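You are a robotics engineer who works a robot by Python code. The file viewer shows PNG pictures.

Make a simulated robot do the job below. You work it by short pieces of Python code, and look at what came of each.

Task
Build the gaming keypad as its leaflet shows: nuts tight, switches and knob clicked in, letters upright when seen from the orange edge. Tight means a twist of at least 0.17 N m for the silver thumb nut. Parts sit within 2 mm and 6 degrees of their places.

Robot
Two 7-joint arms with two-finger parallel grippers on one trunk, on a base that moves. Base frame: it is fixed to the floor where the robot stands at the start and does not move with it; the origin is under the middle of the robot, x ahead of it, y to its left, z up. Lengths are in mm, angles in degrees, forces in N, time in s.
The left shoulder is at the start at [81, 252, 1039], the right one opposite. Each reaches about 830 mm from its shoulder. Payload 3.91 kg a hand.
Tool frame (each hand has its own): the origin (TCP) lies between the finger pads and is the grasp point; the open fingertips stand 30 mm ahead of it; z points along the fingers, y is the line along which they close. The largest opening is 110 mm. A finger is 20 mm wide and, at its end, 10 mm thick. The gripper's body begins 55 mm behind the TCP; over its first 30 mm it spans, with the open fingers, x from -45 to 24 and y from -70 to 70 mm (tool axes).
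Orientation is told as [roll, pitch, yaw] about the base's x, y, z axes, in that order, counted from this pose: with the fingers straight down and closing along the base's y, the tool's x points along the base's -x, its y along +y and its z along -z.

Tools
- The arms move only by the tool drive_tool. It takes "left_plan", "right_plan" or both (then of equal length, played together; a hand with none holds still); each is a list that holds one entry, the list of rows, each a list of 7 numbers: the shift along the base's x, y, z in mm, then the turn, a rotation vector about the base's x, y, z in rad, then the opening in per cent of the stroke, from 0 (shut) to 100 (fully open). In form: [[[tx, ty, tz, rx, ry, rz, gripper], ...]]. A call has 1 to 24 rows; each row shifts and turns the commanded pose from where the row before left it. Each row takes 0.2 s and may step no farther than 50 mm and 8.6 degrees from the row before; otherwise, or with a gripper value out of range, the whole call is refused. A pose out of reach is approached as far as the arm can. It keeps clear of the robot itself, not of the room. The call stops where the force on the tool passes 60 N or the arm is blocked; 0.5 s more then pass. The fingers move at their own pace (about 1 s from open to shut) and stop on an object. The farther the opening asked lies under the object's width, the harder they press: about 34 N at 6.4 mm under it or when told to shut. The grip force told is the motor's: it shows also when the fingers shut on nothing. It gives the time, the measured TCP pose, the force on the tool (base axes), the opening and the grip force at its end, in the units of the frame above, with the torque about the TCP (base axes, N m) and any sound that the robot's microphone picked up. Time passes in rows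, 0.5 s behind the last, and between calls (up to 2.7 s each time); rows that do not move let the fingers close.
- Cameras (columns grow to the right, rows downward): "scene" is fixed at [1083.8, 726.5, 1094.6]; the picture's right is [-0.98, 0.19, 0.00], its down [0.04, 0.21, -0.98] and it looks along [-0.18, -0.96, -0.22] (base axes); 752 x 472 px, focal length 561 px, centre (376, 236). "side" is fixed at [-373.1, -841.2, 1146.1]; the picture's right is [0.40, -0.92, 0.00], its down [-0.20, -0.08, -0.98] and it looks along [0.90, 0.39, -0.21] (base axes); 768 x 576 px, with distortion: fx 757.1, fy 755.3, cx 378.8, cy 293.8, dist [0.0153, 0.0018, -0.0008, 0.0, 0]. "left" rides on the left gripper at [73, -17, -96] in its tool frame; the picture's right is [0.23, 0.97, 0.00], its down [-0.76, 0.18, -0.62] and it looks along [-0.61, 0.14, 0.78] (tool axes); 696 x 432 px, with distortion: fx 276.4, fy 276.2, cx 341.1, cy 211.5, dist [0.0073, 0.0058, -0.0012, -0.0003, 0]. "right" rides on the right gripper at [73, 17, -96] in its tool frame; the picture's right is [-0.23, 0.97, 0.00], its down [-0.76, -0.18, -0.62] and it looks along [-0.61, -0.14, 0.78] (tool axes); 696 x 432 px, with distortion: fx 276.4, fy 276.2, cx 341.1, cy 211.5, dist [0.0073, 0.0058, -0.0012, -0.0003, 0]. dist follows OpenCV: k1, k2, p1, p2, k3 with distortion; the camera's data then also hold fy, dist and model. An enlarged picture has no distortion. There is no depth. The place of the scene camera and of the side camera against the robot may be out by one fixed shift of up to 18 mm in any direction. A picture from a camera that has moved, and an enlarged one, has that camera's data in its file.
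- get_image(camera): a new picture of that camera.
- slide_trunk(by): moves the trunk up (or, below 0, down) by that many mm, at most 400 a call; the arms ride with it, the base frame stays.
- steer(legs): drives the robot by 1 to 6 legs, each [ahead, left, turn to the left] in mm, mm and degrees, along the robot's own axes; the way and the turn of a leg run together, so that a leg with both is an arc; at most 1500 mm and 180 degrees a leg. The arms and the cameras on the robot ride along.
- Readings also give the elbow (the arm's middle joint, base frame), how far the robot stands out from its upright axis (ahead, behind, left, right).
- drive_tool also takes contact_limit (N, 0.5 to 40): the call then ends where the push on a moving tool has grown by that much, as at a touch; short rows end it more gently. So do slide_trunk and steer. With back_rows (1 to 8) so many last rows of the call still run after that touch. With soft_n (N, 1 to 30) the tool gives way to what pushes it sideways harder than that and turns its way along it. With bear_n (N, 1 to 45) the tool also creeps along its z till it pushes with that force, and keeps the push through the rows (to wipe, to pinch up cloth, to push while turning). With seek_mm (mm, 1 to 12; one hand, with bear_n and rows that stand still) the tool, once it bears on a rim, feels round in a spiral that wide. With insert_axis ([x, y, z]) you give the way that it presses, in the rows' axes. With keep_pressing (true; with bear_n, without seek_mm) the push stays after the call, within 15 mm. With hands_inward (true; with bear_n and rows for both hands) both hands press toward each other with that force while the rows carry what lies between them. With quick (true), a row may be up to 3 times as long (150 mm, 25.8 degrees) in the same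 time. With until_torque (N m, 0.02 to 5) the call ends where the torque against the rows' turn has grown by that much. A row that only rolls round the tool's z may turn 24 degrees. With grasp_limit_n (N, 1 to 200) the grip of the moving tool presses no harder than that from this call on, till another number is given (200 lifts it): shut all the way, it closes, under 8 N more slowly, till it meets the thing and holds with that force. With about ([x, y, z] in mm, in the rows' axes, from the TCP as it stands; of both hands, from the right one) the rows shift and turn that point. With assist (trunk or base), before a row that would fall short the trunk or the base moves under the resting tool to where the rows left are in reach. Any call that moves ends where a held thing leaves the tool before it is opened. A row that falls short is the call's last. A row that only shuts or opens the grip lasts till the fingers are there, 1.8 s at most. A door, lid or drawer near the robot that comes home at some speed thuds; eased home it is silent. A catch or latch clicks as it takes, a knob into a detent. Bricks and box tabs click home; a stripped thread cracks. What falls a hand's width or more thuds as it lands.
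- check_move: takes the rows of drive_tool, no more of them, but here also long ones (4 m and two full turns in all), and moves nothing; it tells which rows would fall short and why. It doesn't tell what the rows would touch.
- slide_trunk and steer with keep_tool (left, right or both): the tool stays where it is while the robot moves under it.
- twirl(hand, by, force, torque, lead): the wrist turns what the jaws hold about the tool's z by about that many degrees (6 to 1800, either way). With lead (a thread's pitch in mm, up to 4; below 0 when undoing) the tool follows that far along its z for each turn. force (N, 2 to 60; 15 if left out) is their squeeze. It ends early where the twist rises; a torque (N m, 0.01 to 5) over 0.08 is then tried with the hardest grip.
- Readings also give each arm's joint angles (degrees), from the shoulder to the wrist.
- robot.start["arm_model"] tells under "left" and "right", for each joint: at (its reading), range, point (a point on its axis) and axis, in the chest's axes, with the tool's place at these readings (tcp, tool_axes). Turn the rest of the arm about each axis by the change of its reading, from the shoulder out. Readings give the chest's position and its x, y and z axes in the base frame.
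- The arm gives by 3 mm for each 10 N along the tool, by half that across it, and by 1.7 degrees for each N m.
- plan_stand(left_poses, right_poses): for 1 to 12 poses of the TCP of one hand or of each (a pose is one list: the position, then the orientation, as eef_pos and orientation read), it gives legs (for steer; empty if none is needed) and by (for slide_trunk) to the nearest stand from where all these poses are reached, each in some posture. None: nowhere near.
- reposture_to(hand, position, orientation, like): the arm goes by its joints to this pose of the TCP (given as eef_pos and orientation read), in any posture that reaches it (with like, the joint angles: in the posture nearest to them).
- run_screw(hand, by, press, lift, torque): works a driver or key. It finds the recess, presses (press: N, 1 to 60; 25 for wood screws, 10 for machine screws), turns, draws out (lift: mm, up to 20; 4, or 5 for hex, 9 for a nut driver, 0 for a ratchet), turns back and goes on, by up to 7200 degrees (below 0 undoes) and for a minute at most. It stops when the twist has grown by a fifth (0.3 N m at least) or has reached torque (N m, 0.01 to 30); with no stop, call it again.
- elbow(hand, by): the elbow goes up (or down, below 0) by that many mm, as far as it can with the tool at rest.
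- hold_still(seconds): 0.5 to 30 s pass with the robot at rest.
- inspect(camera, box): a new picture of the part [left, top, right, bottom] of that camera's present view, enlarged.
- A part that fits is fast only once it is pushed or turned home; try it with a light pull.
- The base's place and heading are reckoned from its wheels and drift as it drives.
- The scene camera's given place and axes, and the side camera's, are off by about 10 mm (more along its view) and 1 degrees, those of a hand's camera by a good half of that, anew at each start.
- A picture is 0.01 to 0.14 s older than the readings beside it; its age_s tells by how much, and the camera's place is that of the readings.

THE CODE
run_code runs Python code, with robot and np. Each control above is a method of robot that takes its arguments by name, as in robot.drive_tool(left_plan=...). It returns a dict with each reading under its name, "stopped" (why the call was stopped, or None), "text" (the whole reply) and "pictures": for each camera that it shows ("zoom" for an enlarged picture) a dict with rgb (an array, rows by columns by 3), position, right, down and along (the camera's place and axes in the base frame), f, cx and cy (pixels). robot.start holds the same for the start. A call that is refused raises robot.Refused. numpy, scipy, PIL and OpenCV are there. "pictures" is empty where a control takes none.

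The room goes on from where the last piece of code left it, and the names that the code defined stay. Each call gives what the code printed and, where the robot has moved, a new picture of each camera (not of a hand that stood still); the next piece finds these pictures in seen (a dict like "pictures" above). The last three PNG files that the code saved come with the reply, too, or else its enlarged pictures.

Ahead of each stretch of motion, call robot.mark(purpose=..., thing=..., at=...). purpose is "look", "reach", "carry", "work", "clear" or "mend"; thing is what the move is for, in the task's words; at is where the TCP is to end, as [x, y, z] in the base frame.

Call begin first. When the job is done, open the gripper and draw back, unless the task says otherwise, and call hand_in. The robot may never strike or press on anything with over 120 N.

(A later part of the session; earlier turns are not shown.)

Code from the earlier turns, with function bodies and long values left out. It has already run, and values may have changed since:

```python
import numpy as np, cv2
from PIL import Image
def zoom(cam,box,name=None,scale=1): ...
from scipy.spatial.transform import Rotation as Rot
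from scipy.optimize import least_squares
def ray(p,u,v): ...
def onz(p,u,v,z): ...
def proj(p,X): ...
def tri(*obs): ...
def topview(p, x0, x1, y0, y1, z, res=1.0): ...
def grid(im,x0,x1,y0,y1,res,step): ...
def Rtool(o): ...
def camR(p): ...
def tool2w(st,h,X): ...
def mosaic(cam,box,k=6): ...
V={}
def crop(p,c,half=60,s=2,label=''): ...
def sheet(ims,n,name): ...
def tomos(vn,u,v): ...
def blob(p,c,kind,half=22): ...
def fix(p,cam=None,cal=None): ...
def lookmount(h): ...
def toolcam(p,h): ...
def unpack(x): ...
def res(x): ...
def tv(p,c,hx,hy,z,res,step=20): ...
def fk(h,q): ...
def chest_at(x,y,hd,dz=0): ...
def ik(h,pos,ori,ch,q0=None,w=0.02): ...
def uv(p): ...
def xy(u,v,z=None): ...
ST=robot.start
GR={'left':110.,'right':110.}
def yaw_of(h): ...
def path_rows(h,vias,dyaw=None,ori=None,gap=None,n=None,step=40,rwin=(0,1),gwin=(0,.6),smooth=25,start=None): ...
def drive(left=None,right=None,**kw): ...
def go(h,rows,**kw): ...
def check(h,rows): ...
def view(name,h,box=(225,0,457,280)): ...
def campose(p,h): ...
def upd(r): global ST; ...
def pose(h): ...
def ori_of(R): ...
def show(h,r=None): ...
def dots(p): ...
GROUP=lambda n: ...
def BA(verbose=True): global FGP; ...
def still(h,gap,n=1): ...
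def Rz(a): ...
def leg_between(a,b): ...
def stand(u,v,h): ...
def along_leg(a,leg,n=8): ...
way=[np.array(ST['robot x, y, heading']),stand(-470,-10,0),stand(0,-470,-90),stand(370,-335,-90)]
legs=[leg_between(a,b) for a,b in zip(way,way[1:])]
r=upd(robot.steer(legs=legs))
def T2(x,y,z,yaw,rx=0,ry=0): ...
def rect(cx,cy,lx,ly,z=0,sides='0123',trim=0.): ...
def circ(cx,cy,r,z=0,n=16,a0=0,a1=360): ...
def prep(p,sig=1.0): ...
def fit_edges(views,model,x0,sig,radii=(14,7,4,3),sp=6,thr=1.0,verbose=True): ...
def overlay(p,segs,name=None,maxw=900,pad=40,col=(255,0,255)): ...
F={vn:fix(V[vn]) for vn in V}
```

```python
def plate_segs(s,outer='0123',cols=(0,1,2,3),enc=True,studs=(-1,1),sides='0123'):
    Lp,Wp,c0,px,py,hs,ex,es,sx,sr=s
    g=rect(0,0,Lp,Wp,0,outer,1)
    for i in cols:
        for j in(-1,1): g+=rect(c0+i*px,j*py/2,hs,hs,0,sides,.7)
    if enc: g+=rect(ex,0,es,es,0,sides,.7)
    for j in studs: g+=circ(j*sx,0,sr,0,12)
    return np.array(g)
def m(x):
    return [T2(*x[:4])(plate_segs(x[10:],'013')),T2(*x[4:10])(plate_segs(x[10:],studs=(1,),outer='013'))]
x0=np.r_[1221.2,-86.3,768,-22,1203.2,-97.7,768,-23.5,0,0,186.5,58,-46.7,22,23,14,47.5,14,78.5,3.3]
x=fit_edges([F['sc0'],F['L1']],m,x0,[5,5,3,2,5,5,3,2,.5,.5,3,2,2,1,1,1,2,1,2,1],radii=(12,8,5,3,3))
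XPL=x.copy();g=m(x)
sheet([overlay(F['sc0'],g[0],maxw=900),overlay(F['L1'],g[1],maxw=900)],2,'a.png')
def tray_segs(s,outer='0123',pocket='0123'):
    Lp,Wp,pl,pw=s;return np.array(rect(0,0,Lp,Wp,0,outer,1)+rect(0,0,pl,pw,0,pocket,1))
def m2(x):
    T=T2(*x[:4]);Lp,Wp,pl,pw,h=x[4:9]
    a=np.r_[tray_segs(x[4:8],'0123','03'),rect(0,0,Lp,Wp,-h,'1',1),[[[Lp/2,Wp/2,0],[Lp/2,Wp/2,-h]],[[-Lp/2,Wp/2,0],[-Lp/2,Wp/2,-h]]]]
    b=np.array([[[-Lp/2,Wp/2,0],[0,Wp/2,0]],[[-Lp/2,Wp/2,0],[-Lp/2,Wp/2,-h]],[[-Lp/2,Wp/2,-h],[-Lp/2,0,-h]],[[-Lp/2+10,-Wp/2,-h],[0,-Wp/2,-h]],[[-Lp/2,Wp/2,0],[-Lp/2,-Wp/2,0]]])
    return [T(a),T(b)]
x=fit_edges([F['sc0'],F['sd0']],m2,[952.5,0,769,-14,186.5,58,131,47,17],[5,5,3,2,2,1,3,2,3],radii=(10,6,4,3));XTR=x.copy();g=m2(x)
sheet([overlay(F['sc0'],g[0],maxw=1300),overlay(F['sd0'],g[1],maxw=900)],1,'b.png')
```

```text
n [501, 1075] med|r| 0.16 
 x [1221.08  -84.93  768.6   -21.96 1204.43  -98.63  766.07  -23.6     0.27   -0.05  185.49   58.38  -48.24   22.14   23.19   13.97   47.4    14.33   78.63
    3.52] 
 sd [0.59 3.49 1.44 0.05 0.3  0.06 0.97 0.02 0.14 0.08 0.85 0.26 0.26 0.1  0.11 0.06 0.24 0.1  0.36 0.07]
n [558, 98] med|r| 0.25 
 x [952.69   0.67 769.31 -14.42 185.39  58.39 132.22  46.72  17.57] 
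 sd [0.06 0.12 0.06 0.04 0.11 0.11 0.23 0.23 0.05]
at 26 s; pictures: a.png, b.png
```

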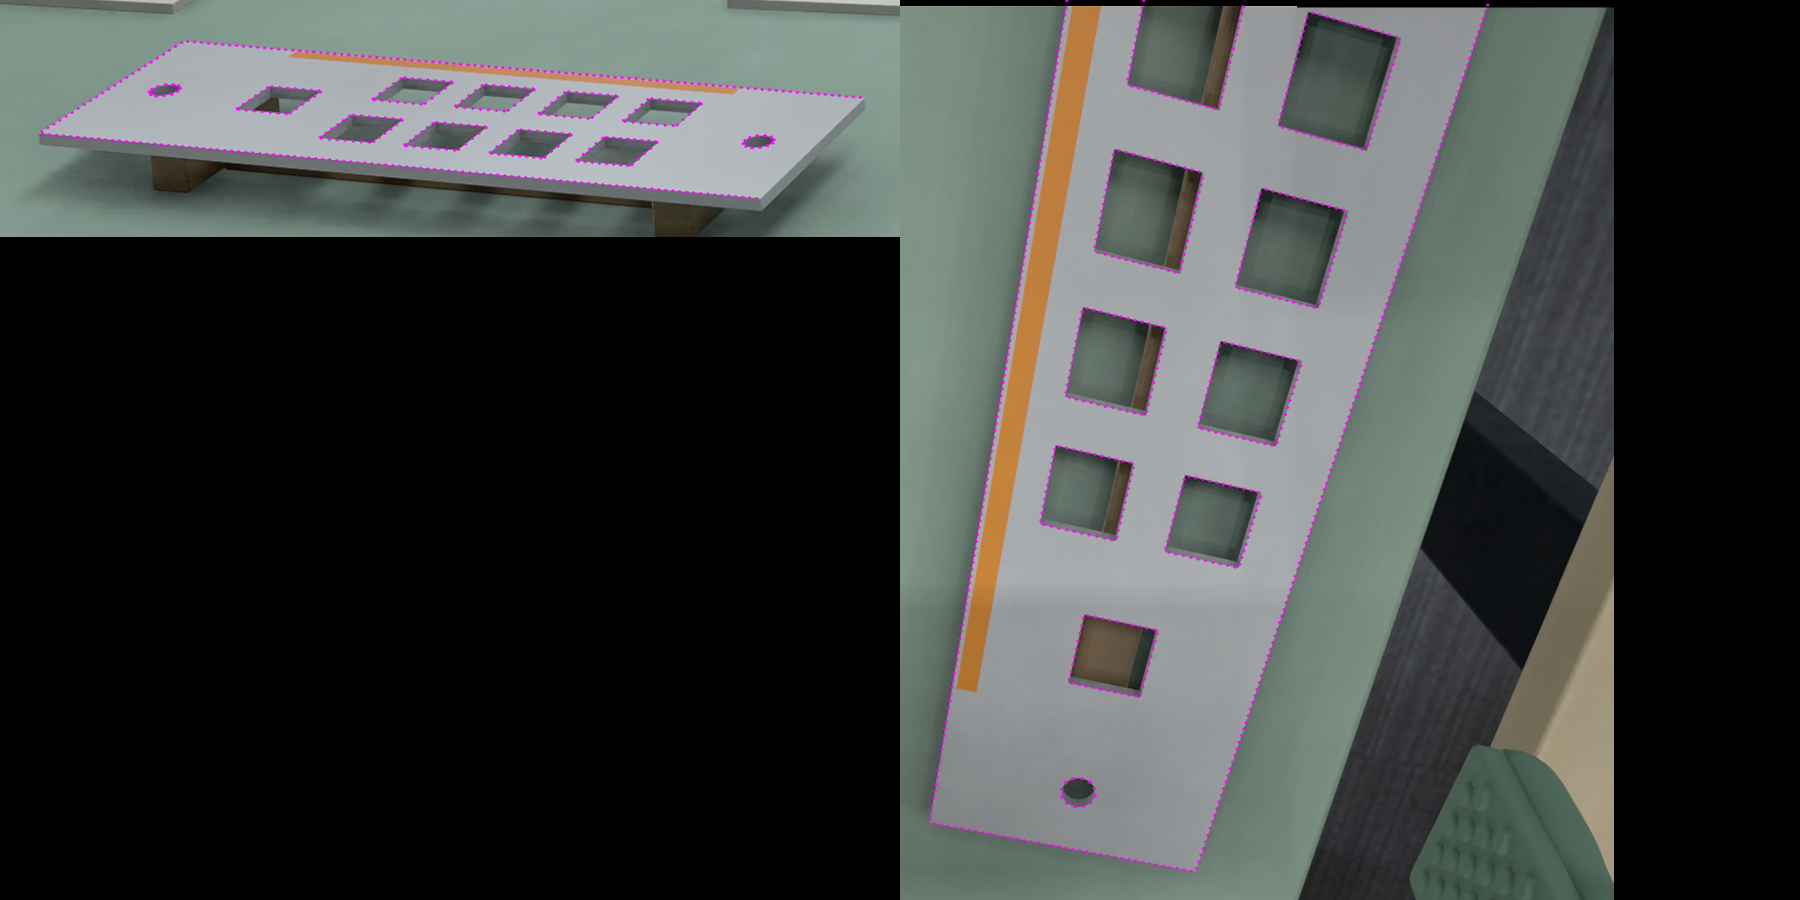

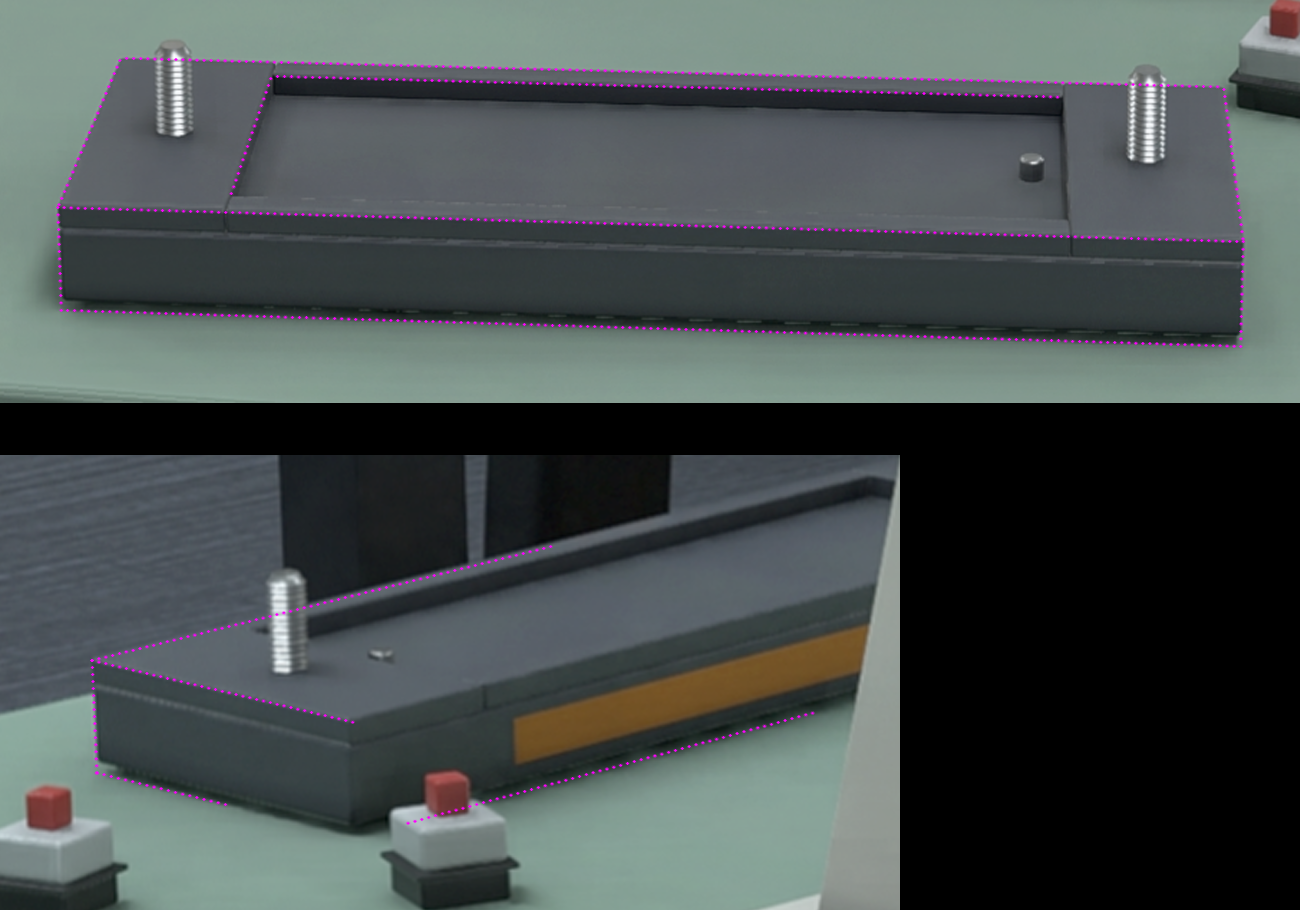

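```python
# pocket, pin and studs in the tray's frame, from the scene mosaic
Tt=T2(*XTR[:4])
def local(X,x): return (np.asarray(X)-x[:3])@Rz(x[3])
def topl(p,x,hx,hy,dz,res,c=(0,0),step=None,gam=.6):
    xs=np.arange(-hx,hx,res)+c[0];ys=np.arange(hy,-hy,-res)+c[1];X,Y=np.meshgrid(xs,ys)
    W=T2(*x)(np.stack([X.ravel(),Y.ravel(),np.full(X.size,dz)],1));q=proj(p,W).astype(np.float32)
    im=cv2.remap(p['rgb'],q[:,0].reshape(X.shape),q[:,1].reshape(X.shape),cv2.INTER_CUBIC);im=(255*(im/255.)**gam).astype(np.uint8)
    if step:
        for a in np.arange(np.ceil(xs[0]/step)*step,xs[-1],step):
            k=int(round((a-xs[0])/res));im[::4,k]=(255,255,0);cv2.putText(im,'%g'%a,(k+2,12),0,.4,(255,255,255),1)
        for a in np.arange(np.ceil(ys[-1]/step)*step,ys[0],step):
            k=int(round((ys[0]-a)/res));im[min(k,len(ys)-1),::4]=(255,255,0);cv2.putText(im,'%g'%a,(2,k-2),0,.4,(255,255,255),1)
    return im
def pcb_segs(s,sides='0123'):
    Lp,Wp,hx,hr,ex,es,eh=s
    return np.array(rect(0,0,Lp,Wp,0,sides,1)+circ(hx,0,hr,0,12)+rect(ex,0,es,es,eh,'123',1))
x=fit_edges([F['R1'],F['R0']],lambda x:[T2(*x[:4])(pcb_segs(x[4:],'123'))]*1+[T2(*x[:4])(pcb_segs(x[4:],'013')[:15])],[469.7,-305.47,767.8,-7.75,129.3,45.8,-60,2.8,47.5,12,6],[1,1,.01,1,2,1,2,1,3,1,2],radii=(14,8,4,3));XPCB=x.copy()
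a=topl(F['sc0'],XTR[:4],100,36,0,.125,step=5);b=topl(F['R1'],XPCB[:4],100,28,0,.125,step=5)
Image.fromarray(np.vstack([a,b])).save('a.png')
```

```text
n [505, 183] med|r| 0.33 
 x [ 469.88 -305.47  767.8    -7.81  129.77   45.82  -59.95    2.83   46.9    11.43    7.05] 
 sd [0.06 0.01 0.01 0.02 0.12 0.02 0.12 0.08 0.1  0.06 0.38]
at 26 s; pictures: a.png
```

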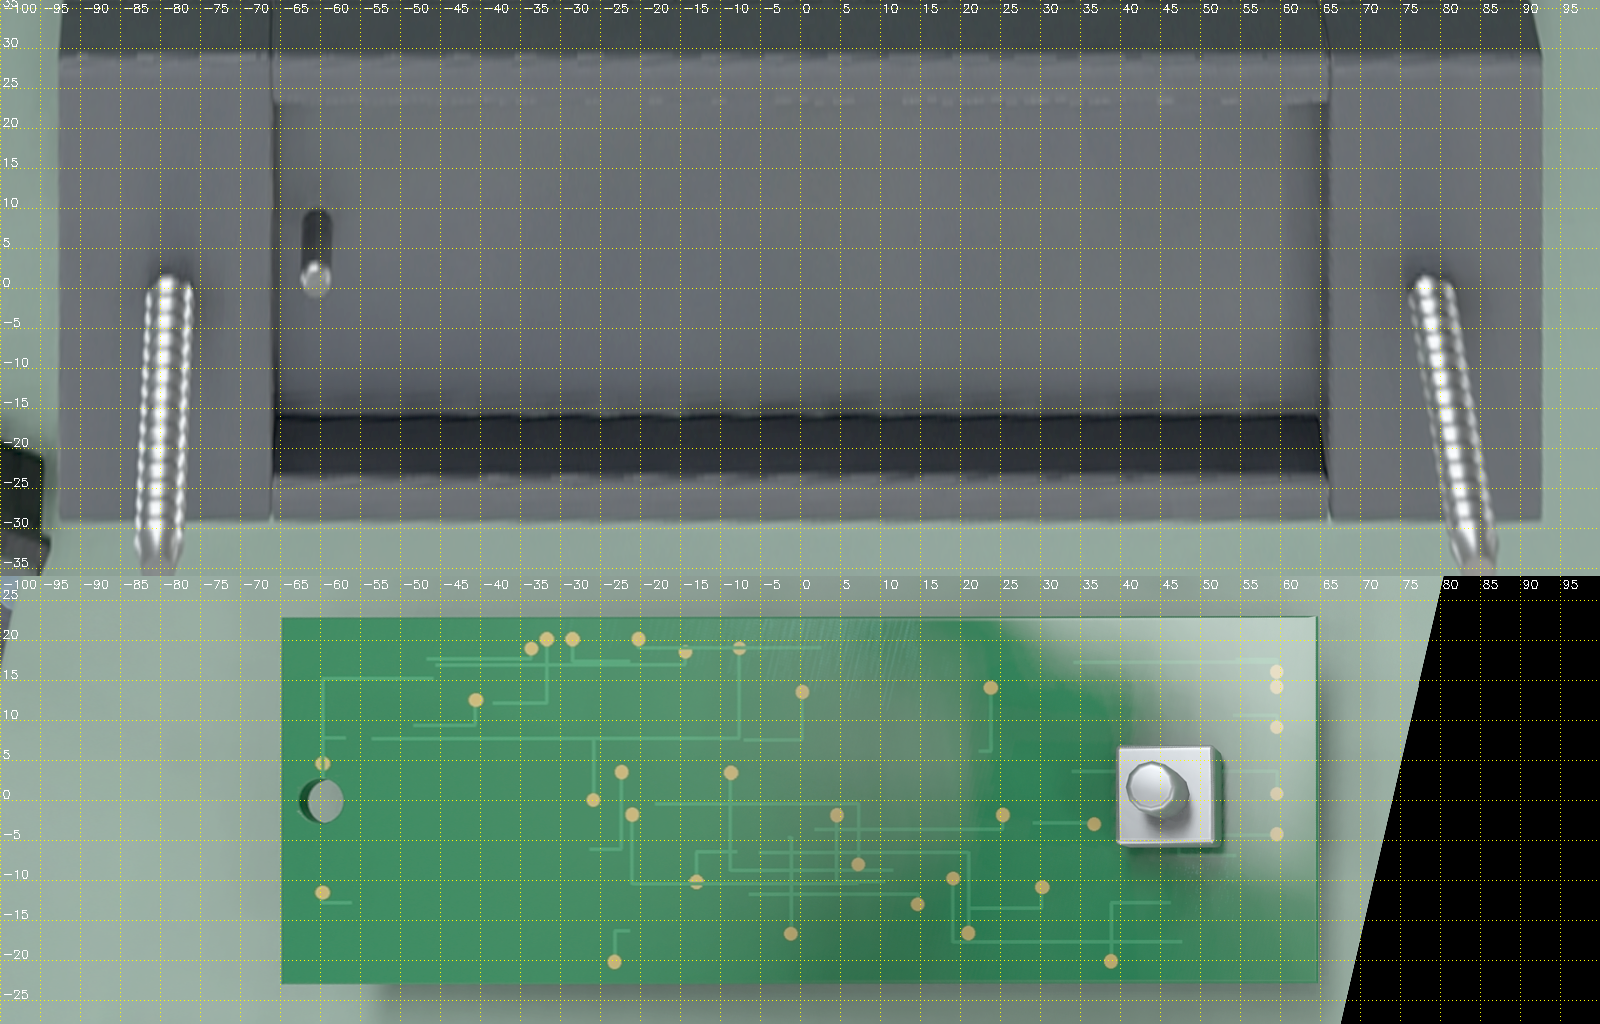

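```python
SPCB=np.array([130,46,-60,2.83,47,11.45,7.05])
def inhand_pcb(vn,x0=None):
    p=fix(toolcam(V[vn],'right'),'right')
    def m(x):
        T=T2(*x);g=np.r_[pcb_segs(SPCB,'2'),[[[64,23,0],[20,23,0]],[[-22,23,0],[-64,23,0]],[[58,-23,0],[15,-23,0]],[[-40,-23,0],[-64,-23,0]],[[65,22,0],[65,-10,0]]]]
        return [T(g)@np.diag([1,-1,-1.])]   # frame: x as tool x, z up
    x=fit_edges([p],m,[1.2,0,-25.5,0,0,0] if x0 is None else x0,[3,3,3,2,2,2],radii=(20,10,5,3));return x,p,m(x)[0]
xh,p,g=inhand_pcb('R3');overlay(p,g,'a.png')
robot.mark(purpose='carry',thing='circuit board',at=[938,-5,803])
tgt=np.array([938.6,-5.4,803])-Rz(-16.06)@[xh[0],xh[1],0]
r=go('right',path_rows('right',[tgt+[0,0,35],tgt],ori=[0,0,-16.06+180-xh[3]],n=5)+still('right',0,1))
view('R4','right',(225,0,457,280));Image.fromarray(V['R4']['rgb']).resize((928,1120)).save('b.png')
V['sd2']=mosaic('side',[190,270,318,366]);Image.fromarray(V['sd2']['rgb'][:430,:560]).resize((1120,860)).save('c.png')
```

```text
n [569] med|r| 0.14 
 x [  1.74   0.05 -24.55  -0.06  -0.8   -0.19] 
 sd [0.01 0.01 0.03 0.01 0.08 0.03]
right t 27.1 pos [937.02  -4.28 803.07] ori [  0.01  -0.14 164.42] F [-0.2, 0.0, 0.3] T [0.02, -0.03, -0.02] gap 45.3 12.4 q [118.6, -0.9, -93.5, 96.6, -95.2, 87.2, 1.7] elbow [645.3, 99.3, 1011.2] | stopped: None
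at 27 s; pictures: scene, right, side, a.png, b.png, c.png
```

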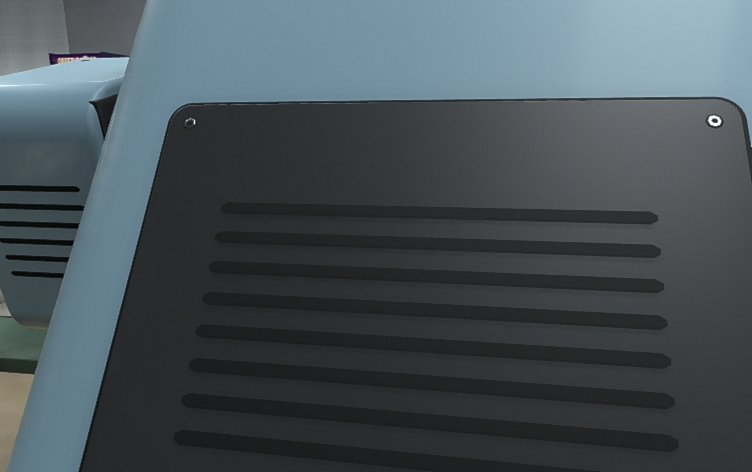

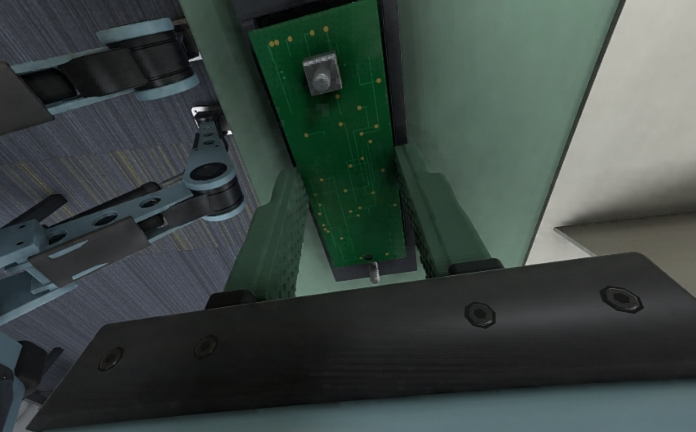

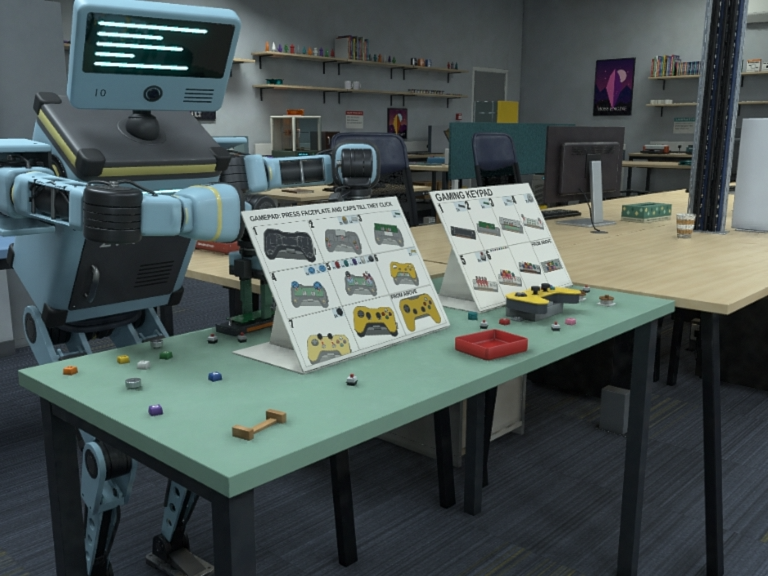

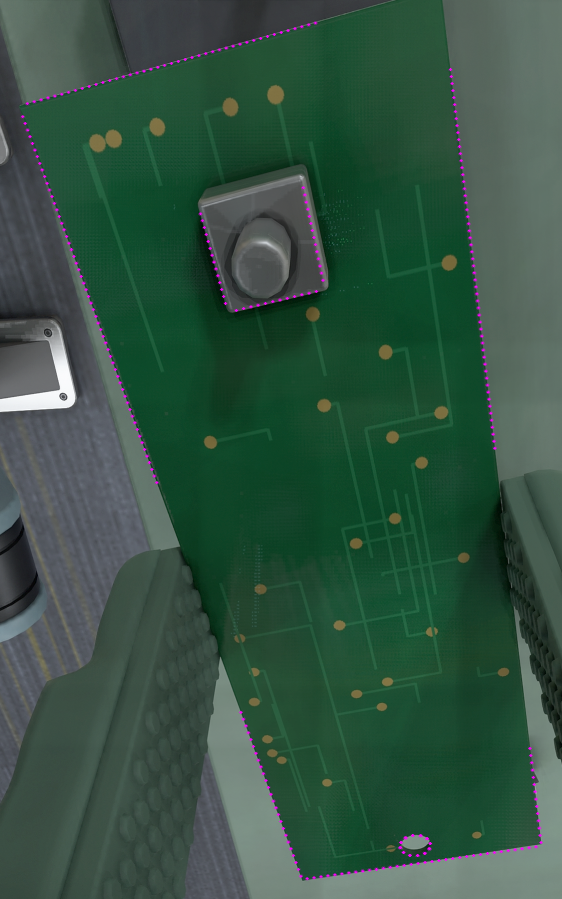

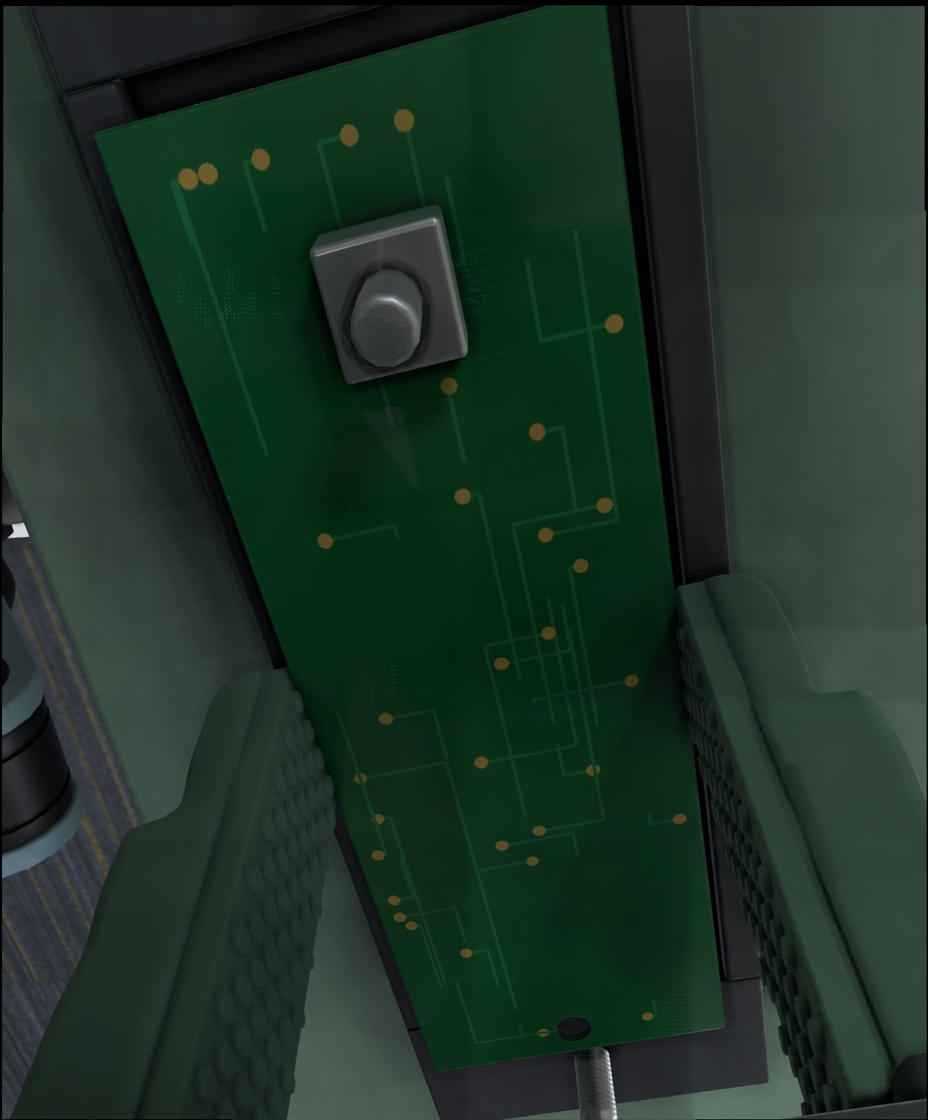

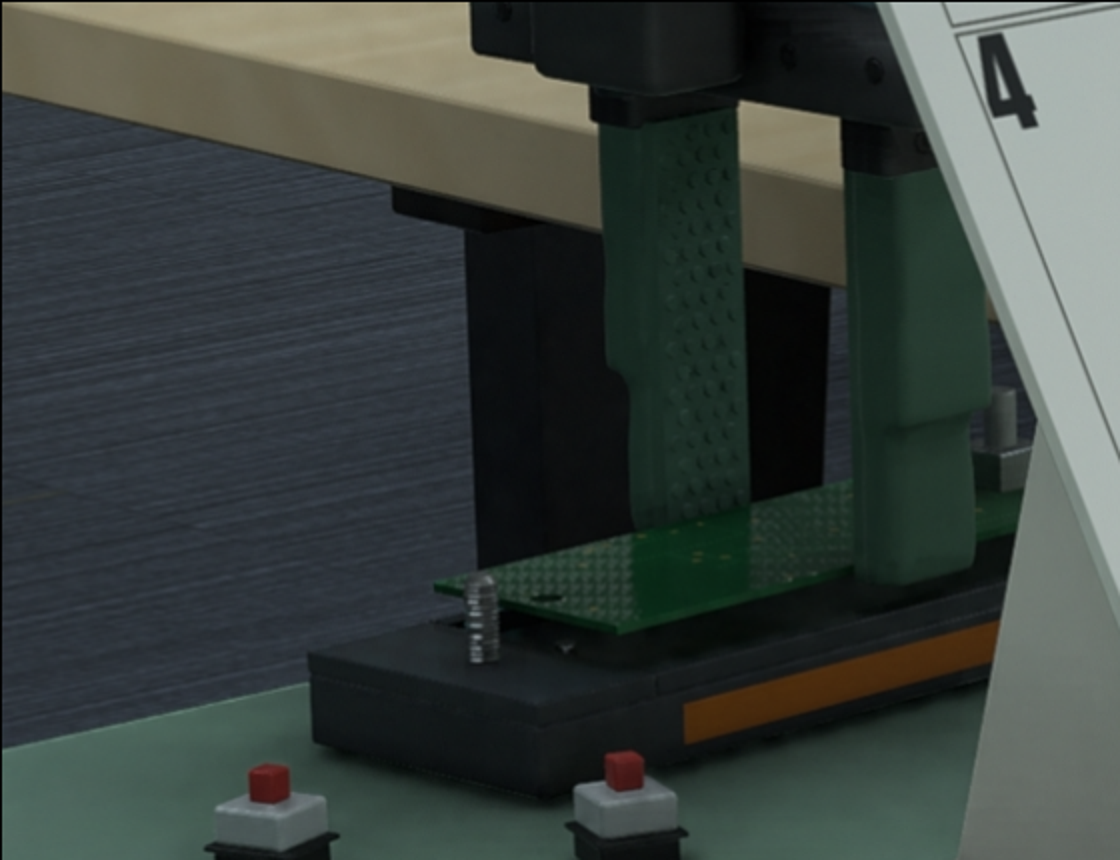

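```python
FL=np.diag([1,-1,-1.])
p=fix(toolcam(V['R4'],'right'),'right')
def mt(x):
    Lp,Wp,pl,pw=184,x[6],131,x[7]
    g=[[[68,Wp/2,0],[12,Wp/2,0]],[[-35,Wp/2,0],[-78,Wp/2,0]],[[68,-Wp/2,0],[12,-Wp/2,0]],[[-68,-Wp/2,0],[-90,-Wp/2,0]],[[-92,-27,0],[-92,-6,0]],[[-92,4,0],[-92,20,0]],
       [[pl/2,28,0],[pl/2,-5,0]],[[60,-pw/2,0],[12,-pw/2,0]],[[-pl/2,-24.5,0],[-pl/2,-28,0]]]
    return [T2(*x[:6])(np.array(g))@FL]
# start from picked corners
def f(x):
    X=T2(*x)(np.array([[65.5,29,0],[-92,-29,0],[-65.5,-29,0],[-65.5,29,0]]))@FL
    return np.r_[(proj(p,X)-1.5*np.array([[64,96],[768,1082],[759,978],[409,1030]])).ravel(),x[4]*20,x[5]*20]
x0=least_squares(f,[0,0,-34,0,0,0]).x;print(x0)
xt=fit_edges([p],mt,np.r_[x0,58,47],[3,3,3,2,.3,.3,.3,.5],radii=(8,5,3,3),thr=.6)
overlay(p,mt(xt)[0],'a.png',maxw=1200)
xh,_,_=inhand_pcb('R4',xh)
```

```text
[  4.15  -1.69 -32.75  -0.5    0.01  -0.02]
n [586] med|r| 0.13 
 x [  4.37  -1.59 -32.31  -0.38  -0.06  -0.32  57.66  46.4 ] 
 sd [0.01 0.02 0.09 0.01 0.15 0.05 0.06 0.06]
n [559] med|r| 0.2 
 x [  1.85   0.03 -24.43  -0.06  -0.83  -0.25] 
 sd [0.01 0.01 0.03 0.01 0.07 0.03]
at 27 s; pictures: a.png
```

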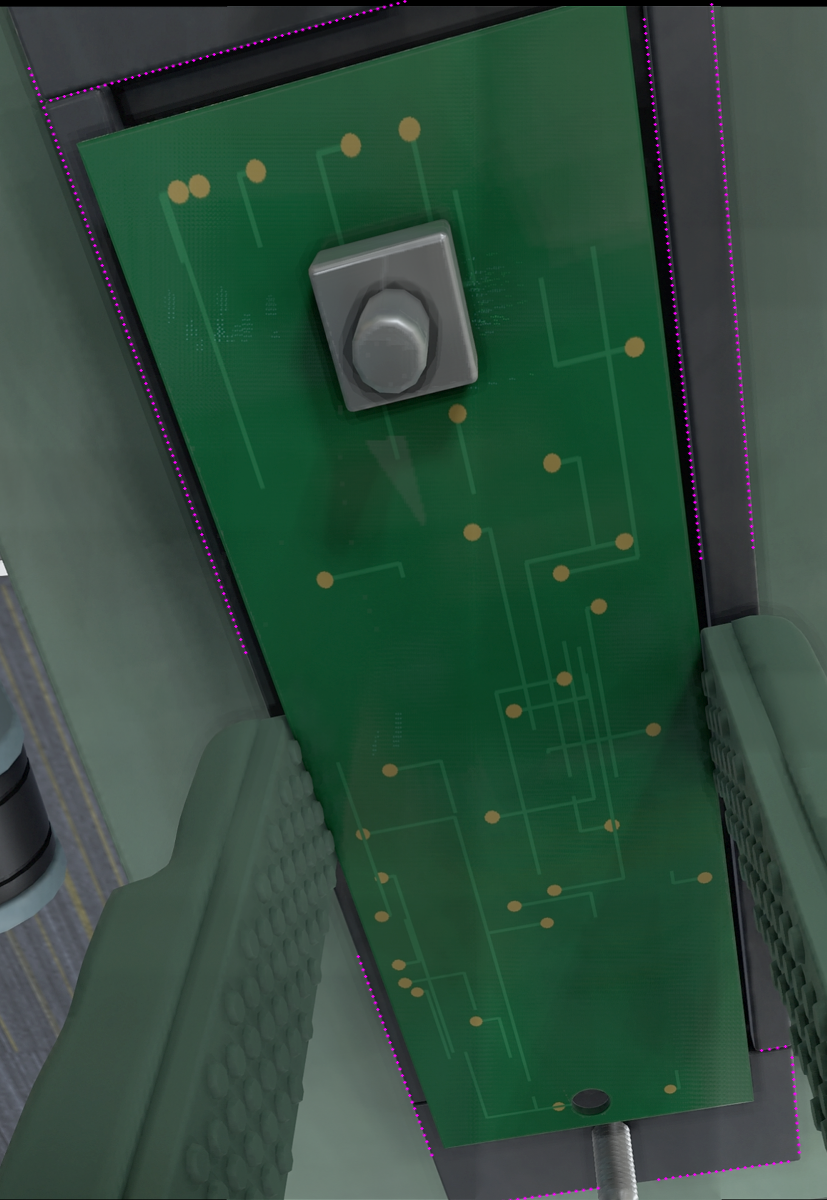

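```python
def loc2w(h,d):
    R=pose(h)[1];ex=R[:,0].copy();ex[2]=0;ex/=np.linalg.norm(ex);ey=np.cross([0,0,1],ex)
    return d[0]*ex+d[1]*ey+np.array([0,0,d[2]])
def row(h,d=(0,0,0),dyaw=0,gap=None,loc=True,rv=None):
    w=loc2w(h,d) if loc else np.array(d,float)
    rv=[0,0,np.radians(dyaw)] if rv is None else rv
    return [*map(float,w),*map(float,rv),float((GR[h] if gap is None else gap)/1.1)]
rows=[row('right',(2.57,-1.63,-1),-0.32),row('right',(0,0,-.8)),row('right',(0,0,-1)),row('right',(0,0,-1)),row('right',(0,0,-1)),row('right',(0,0,-.5))]
r=go('right',rows,contact_limit=2.5)
view('R5','right',(225,0,457,280));p=fix(toolcam(V['R5'],'right'),'right')
xt=fit_edges([p],mt,np.r_[1.8,0,-28.4,0,-.06,-.32,57.66,46.4],[3,3,3,2,.3,.3,.01,.01],radii=(20,10,5,3,3),thr=.6)
overlay(p,mt(xt)[0],'a.png',maxw=1100)
xh,_,_=inhand_pcb('R5',xh)
```

```text
STOPPED stopped in row 6 (right hand): the force on the tool changed by as much as was asked; the commanded pose now lies on the row's line, as far along as the tool got
right t 29.1 pos [939.97  -6.65 797.73] ori [ -0.03  -0.02 163.88] F [0.0, 0.2, -0.2] T [-0.02, -0.02, -0.01] gap 45.3 12.4 q [118.2, -1.5, -93.8, 95.6, -95.6, 86.9, 2.0] elbow [649.7, 97.2, 1008.7] | stopped: stopped in row 6 (right hand): the force on the tool changed by as much as was asked; the commanded pose now lies on the row's line, as far along as the tool got
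n [564] med|r| 0.46 
 x [  1.27  -0.35 -27.94   0.05   0.81  -0.5   57.65  46.41] 
 sd [0.01 0.03 0.07 0.01 0.25 0.05 0.01 0.01]
n [549] med|r| 0.27 
 x [  1.83  -0.14 -24.33  -0.18   0.48  -0.55] 
 sd [0.01 0.01 0.03 0.01 0.09 0.03]
at 29 s; pictures: scene, right, side, a.png
```

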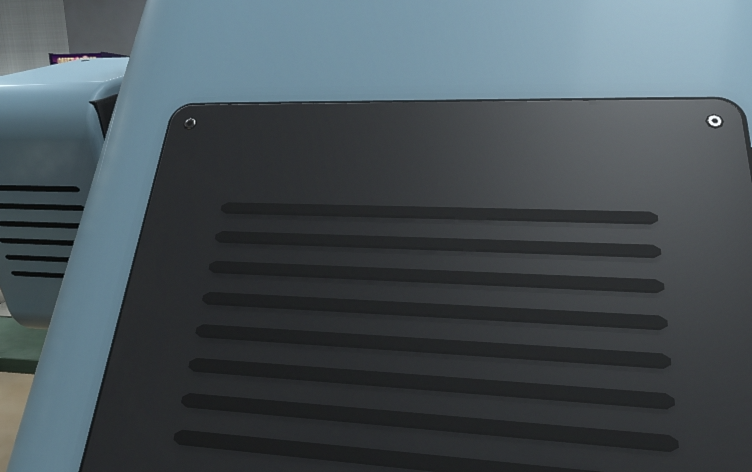

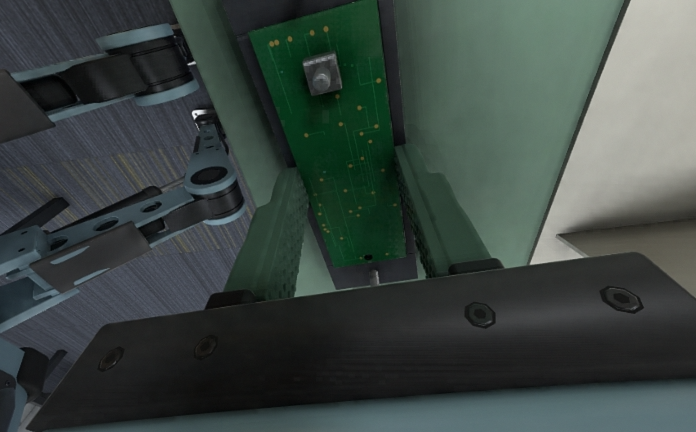

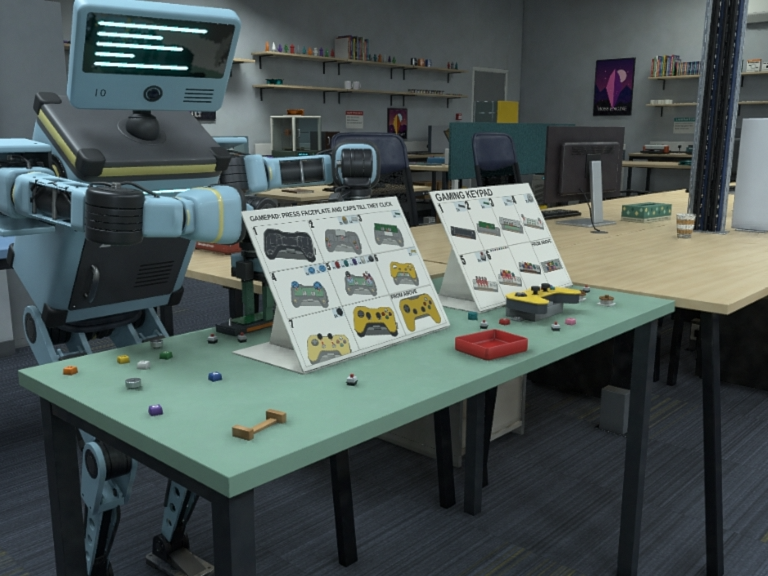

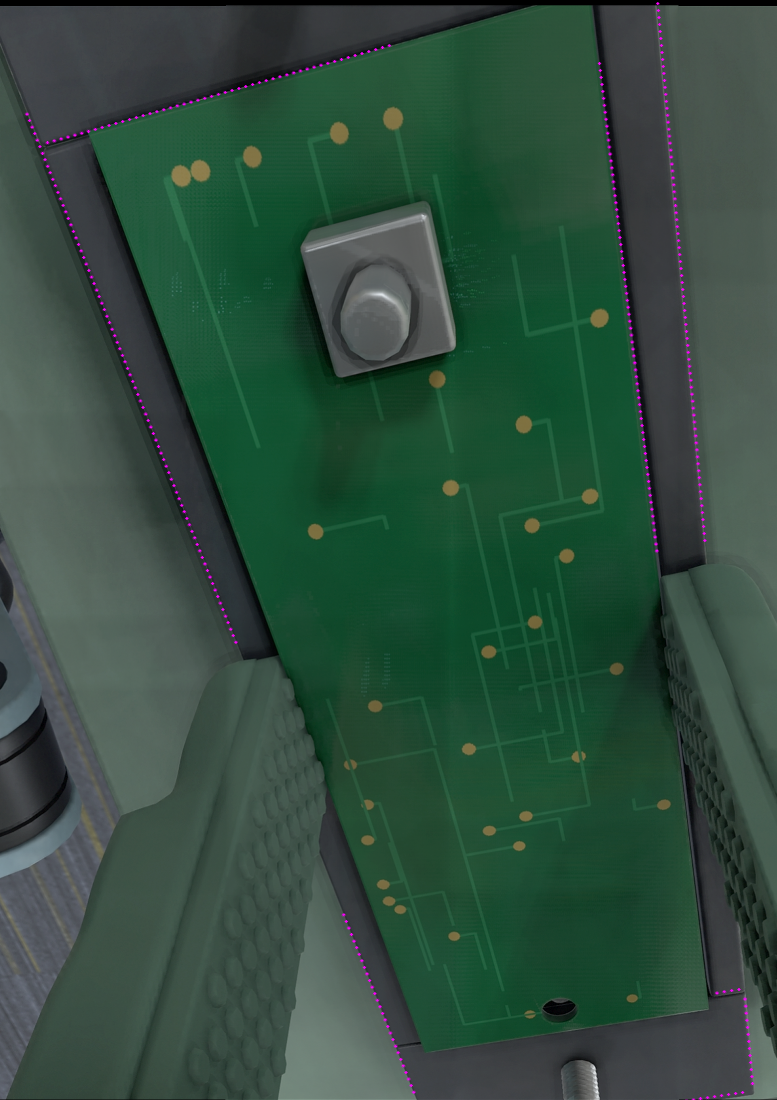

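```python
def mt2(x):
    Wp,pl=57.66,131
    g=[[[68,Wp/2,0],[12,Wp/2,0]],[[-40,Wp/2,0],[-78,Wp/2,0]],[[68,-Wp/2,0],[12,-Wp/2,0]],[[-68,-Wp/2,0],[-90,-Wp/2,0]],[[-92,-27,0],[-92,-18,0]],
       [[pl/2,28,0],[pl/2,24,0]],[[-pl/2,-24.5,0],[-pl/2,-28,0]],[[-pl/2,25.5,0],[-pl/2,28,0]]]
    return [T2(*x[:6])(np.array(g))@FL]
for vn,x0 in(('R4',[4.37,-1.59,-32.3,-.38,-.06,-.32]),('R5',[1.0,0,-28,0,-.06,-.32])):
    p=fix(toolcam(V[vn],'right'),'right');xt=fit_edges([p],mt2,x0,[3,3,3,2,.05,.05],radii=(7,4,3,3),thr=.4,sp=3)
def lview(p):  # picture in the hand's local frame (x as tool x, z up)
    q=dict(p)
    for k in('position','right','down','along'): q[k]=p[k]@FL
    return q
a=topl(lview(p),xt,100,36,0,.125,step=5,gam=.5);Image.fromarray(a).save('a.png')
V['sd2']=mosaic('side',[190,270,318,366]);Image.fromarray((255*(V['sd2']['rgb'][230:430,130:530]/255)**.6).astype(np.uint8)).resize((1400,700),Image.BICUBIC).save('c.png')
```

```text
n [731] med|r| 0.22 
 x [  4.45  -1.59 -32.3   -0.38  -0.08  -0.3 ] 
 sd [0.02 0.01 0.02 0.01 0.04 0.02]
n [721] med|r| 0.14 
 x [  1.03  -0.15 -28.11   0.12  -0.07  -0.29] 
 sd [0.02 0.01 0.02 0.01 0.05 0.02]
at 29 s; pictures: a.png, c.png
```

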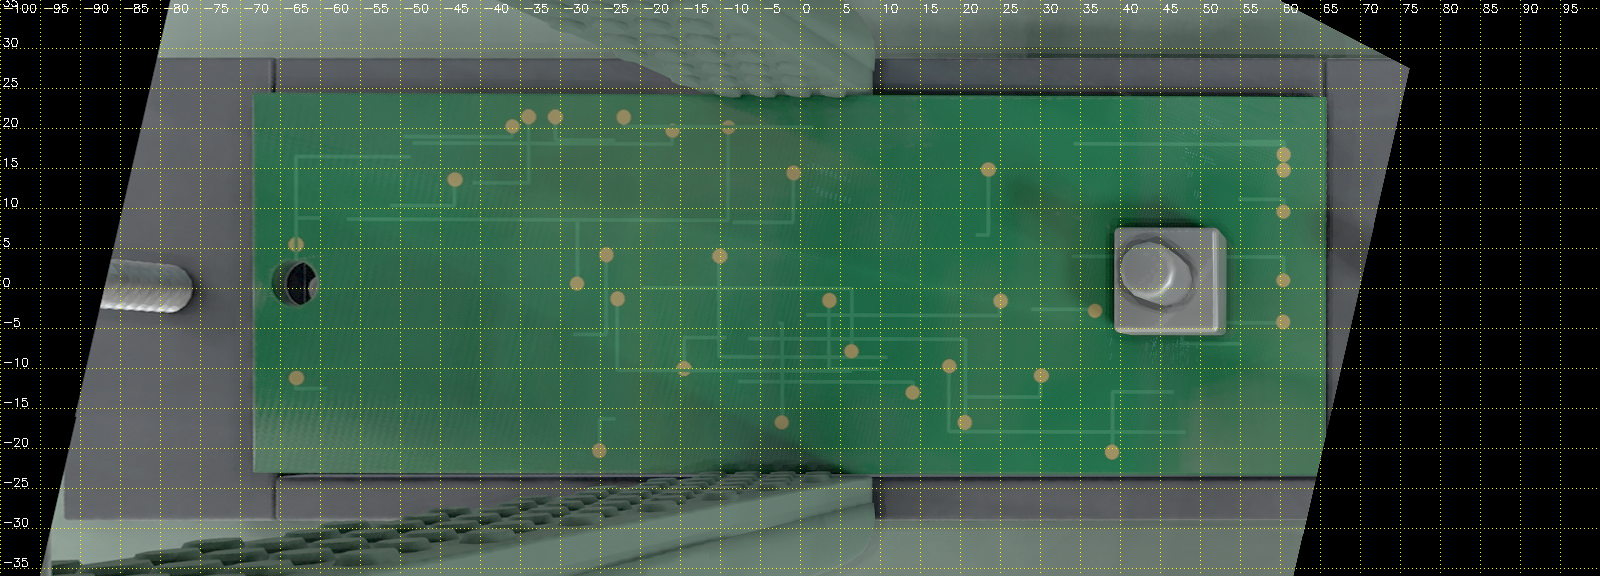

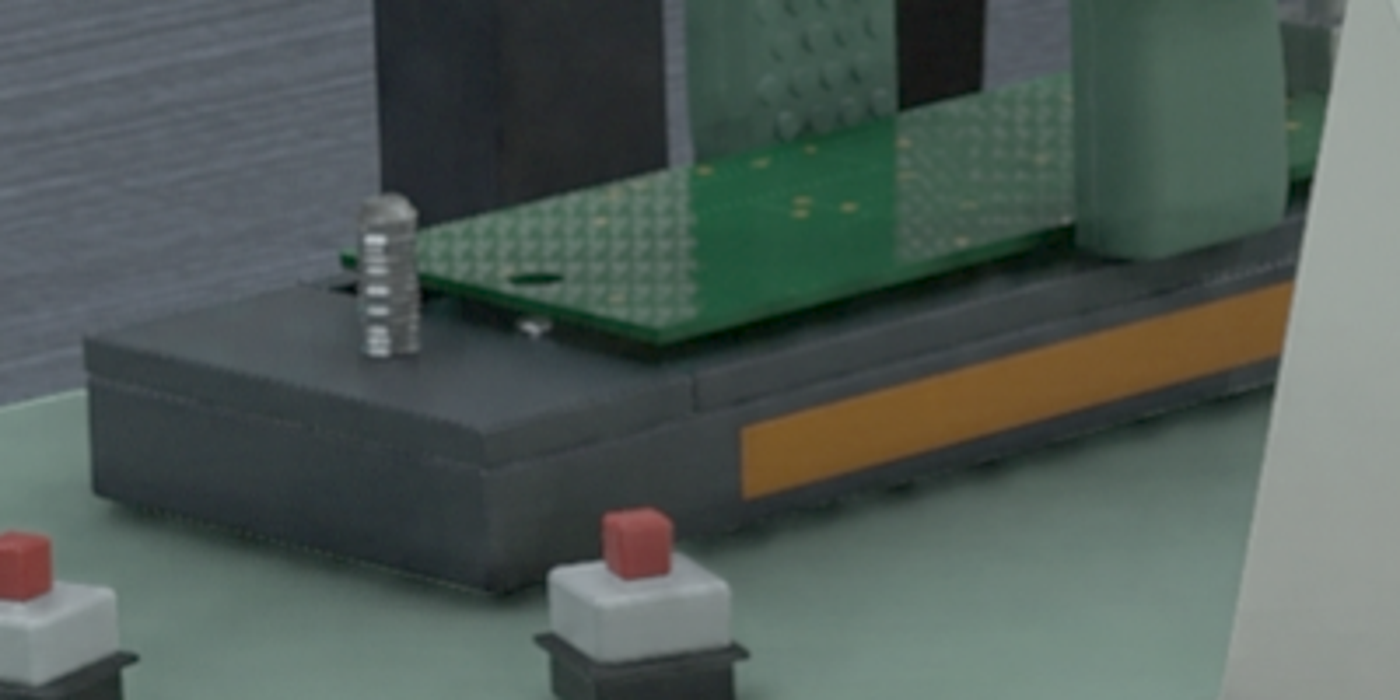

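```python
r=go('right',[row('right',(-0.72,-0.2,0.15),0.18)])
view('R6','right',(225,0,457,280));p=fix(toolcam(V['R6'],'right'),'right')
xt=fit_edges([p],mt2,[1.6,0,-28.2,0,-.06,-.32],[3,3,3,2,.05,.05],radii=(9,4,3,3),thr=.4,sp=3)
xh,_,_=inhand_pcb('R6',[1.74,.05,-24.55,-.06,-.8,-.2])
Image.fromarray(topl(lview(p),xt,100,36,0,.125,step=5,gam=.5)).save('a.png')
```

```text
right t 29.5 pos [939.88  -7.04 797.1 ] ori [ -0.05   0.01 163.81] F [1.4, 0.8, -0.1] T [-0.01, 0.01, 0.0] gap 45.3 12.5 q [118.2, -1.3, -93.8, 95.8, -95.6, 86.9, 1.9] elbow [647.7, 96.0, 1007.7] | stopped: None
n [720] med|r| 0.14 
 x [  1.88  -0.12 -28.11   0.1   -0.08  -0.27] 
 sd [0.02 0.01 0.02 0.01 0.05 0.02]
n [516] med|r| 0.28 
 x [  1.84  -0.08 -24.26  -0.15  -0.22  -0.46] 
 sd [0.01 0.01 0.03 0.01 0.12 0.03]
at 30 s; pictures: scene, side, a.png
```

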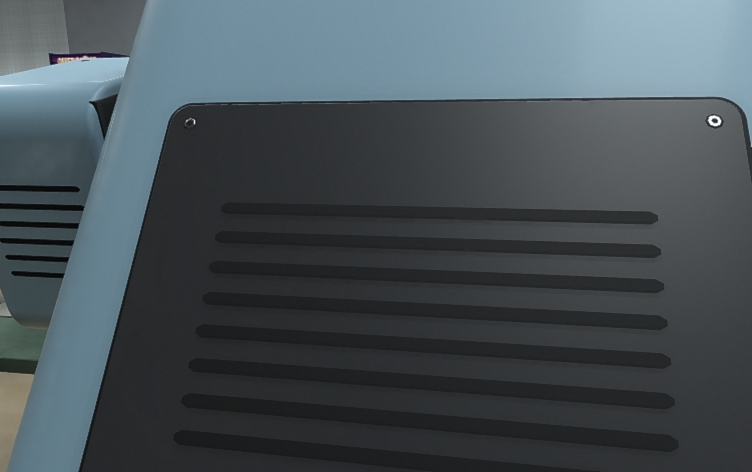

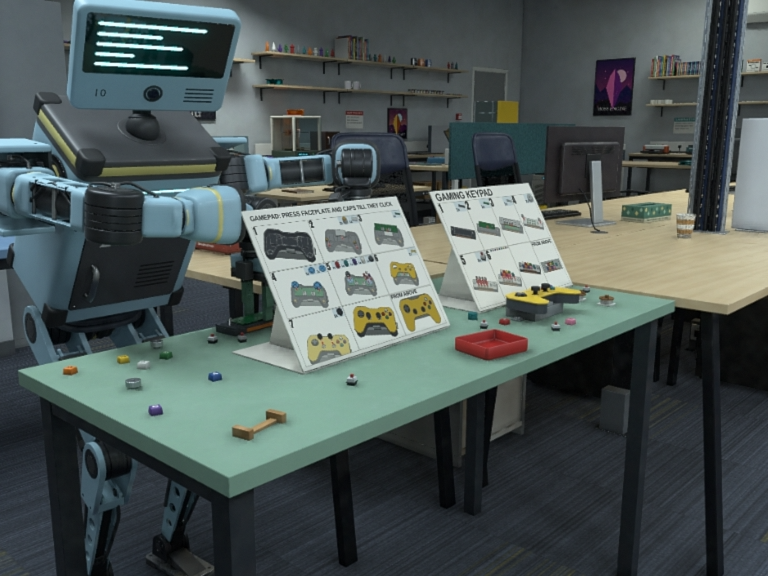

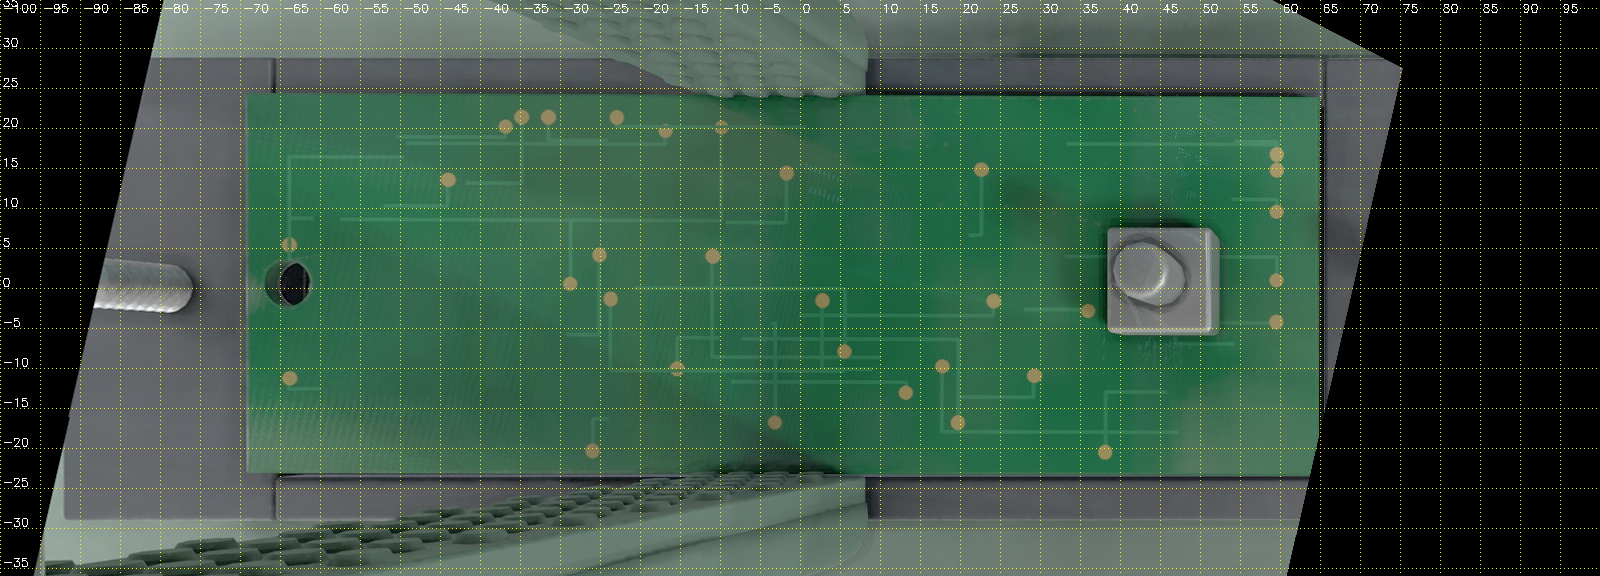

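```python
robot.mark(purpose='clear',thing='circuit board',at=[940,-7,835])
rows=[row('right',gap=52),row('right',(0,0,3),gap=52),row('right',(0,0,15),gap=52),row('right',(0,0,20),gap=52)]
r=go('right',rows);print([l for l in r['text'].split('\n') if 'sound' in l or 'heard' in l])
view('R7','right',(225,0,457,280));p=fix(toolcam(V['R7'],'right'),'right')
Image.fromarray((255*(V['R7']['rgb']/255)**.6).astype(np.uint8)).resize((928,1120)).save('a.png')
V['sd2']=mosaic('side',[190,270,318,366]);Image.fromarray((255*(V['sd2']['rgb'][230:430,130:530]/255)**.6).astype(np.uint8)).resize((1400,700),Image.BICUBIC).save('c.png')
```

```text
right t 31.3 pos [939.69  -5.98 835.94] ori [  0.08   0.03 163.73] F [0.5, 0.2, -0.1] T [0.0, -0.01, 0.01] gap 52.8 0.1 q [121.3, -1.2, -90.4, 96.6, -92.2, 89.8, 2.2] elbow [647.5, 97.2, 1025.7] | stopped: None
[]
at 31 s; pictures: scene, right, side, a.png, c.png
```

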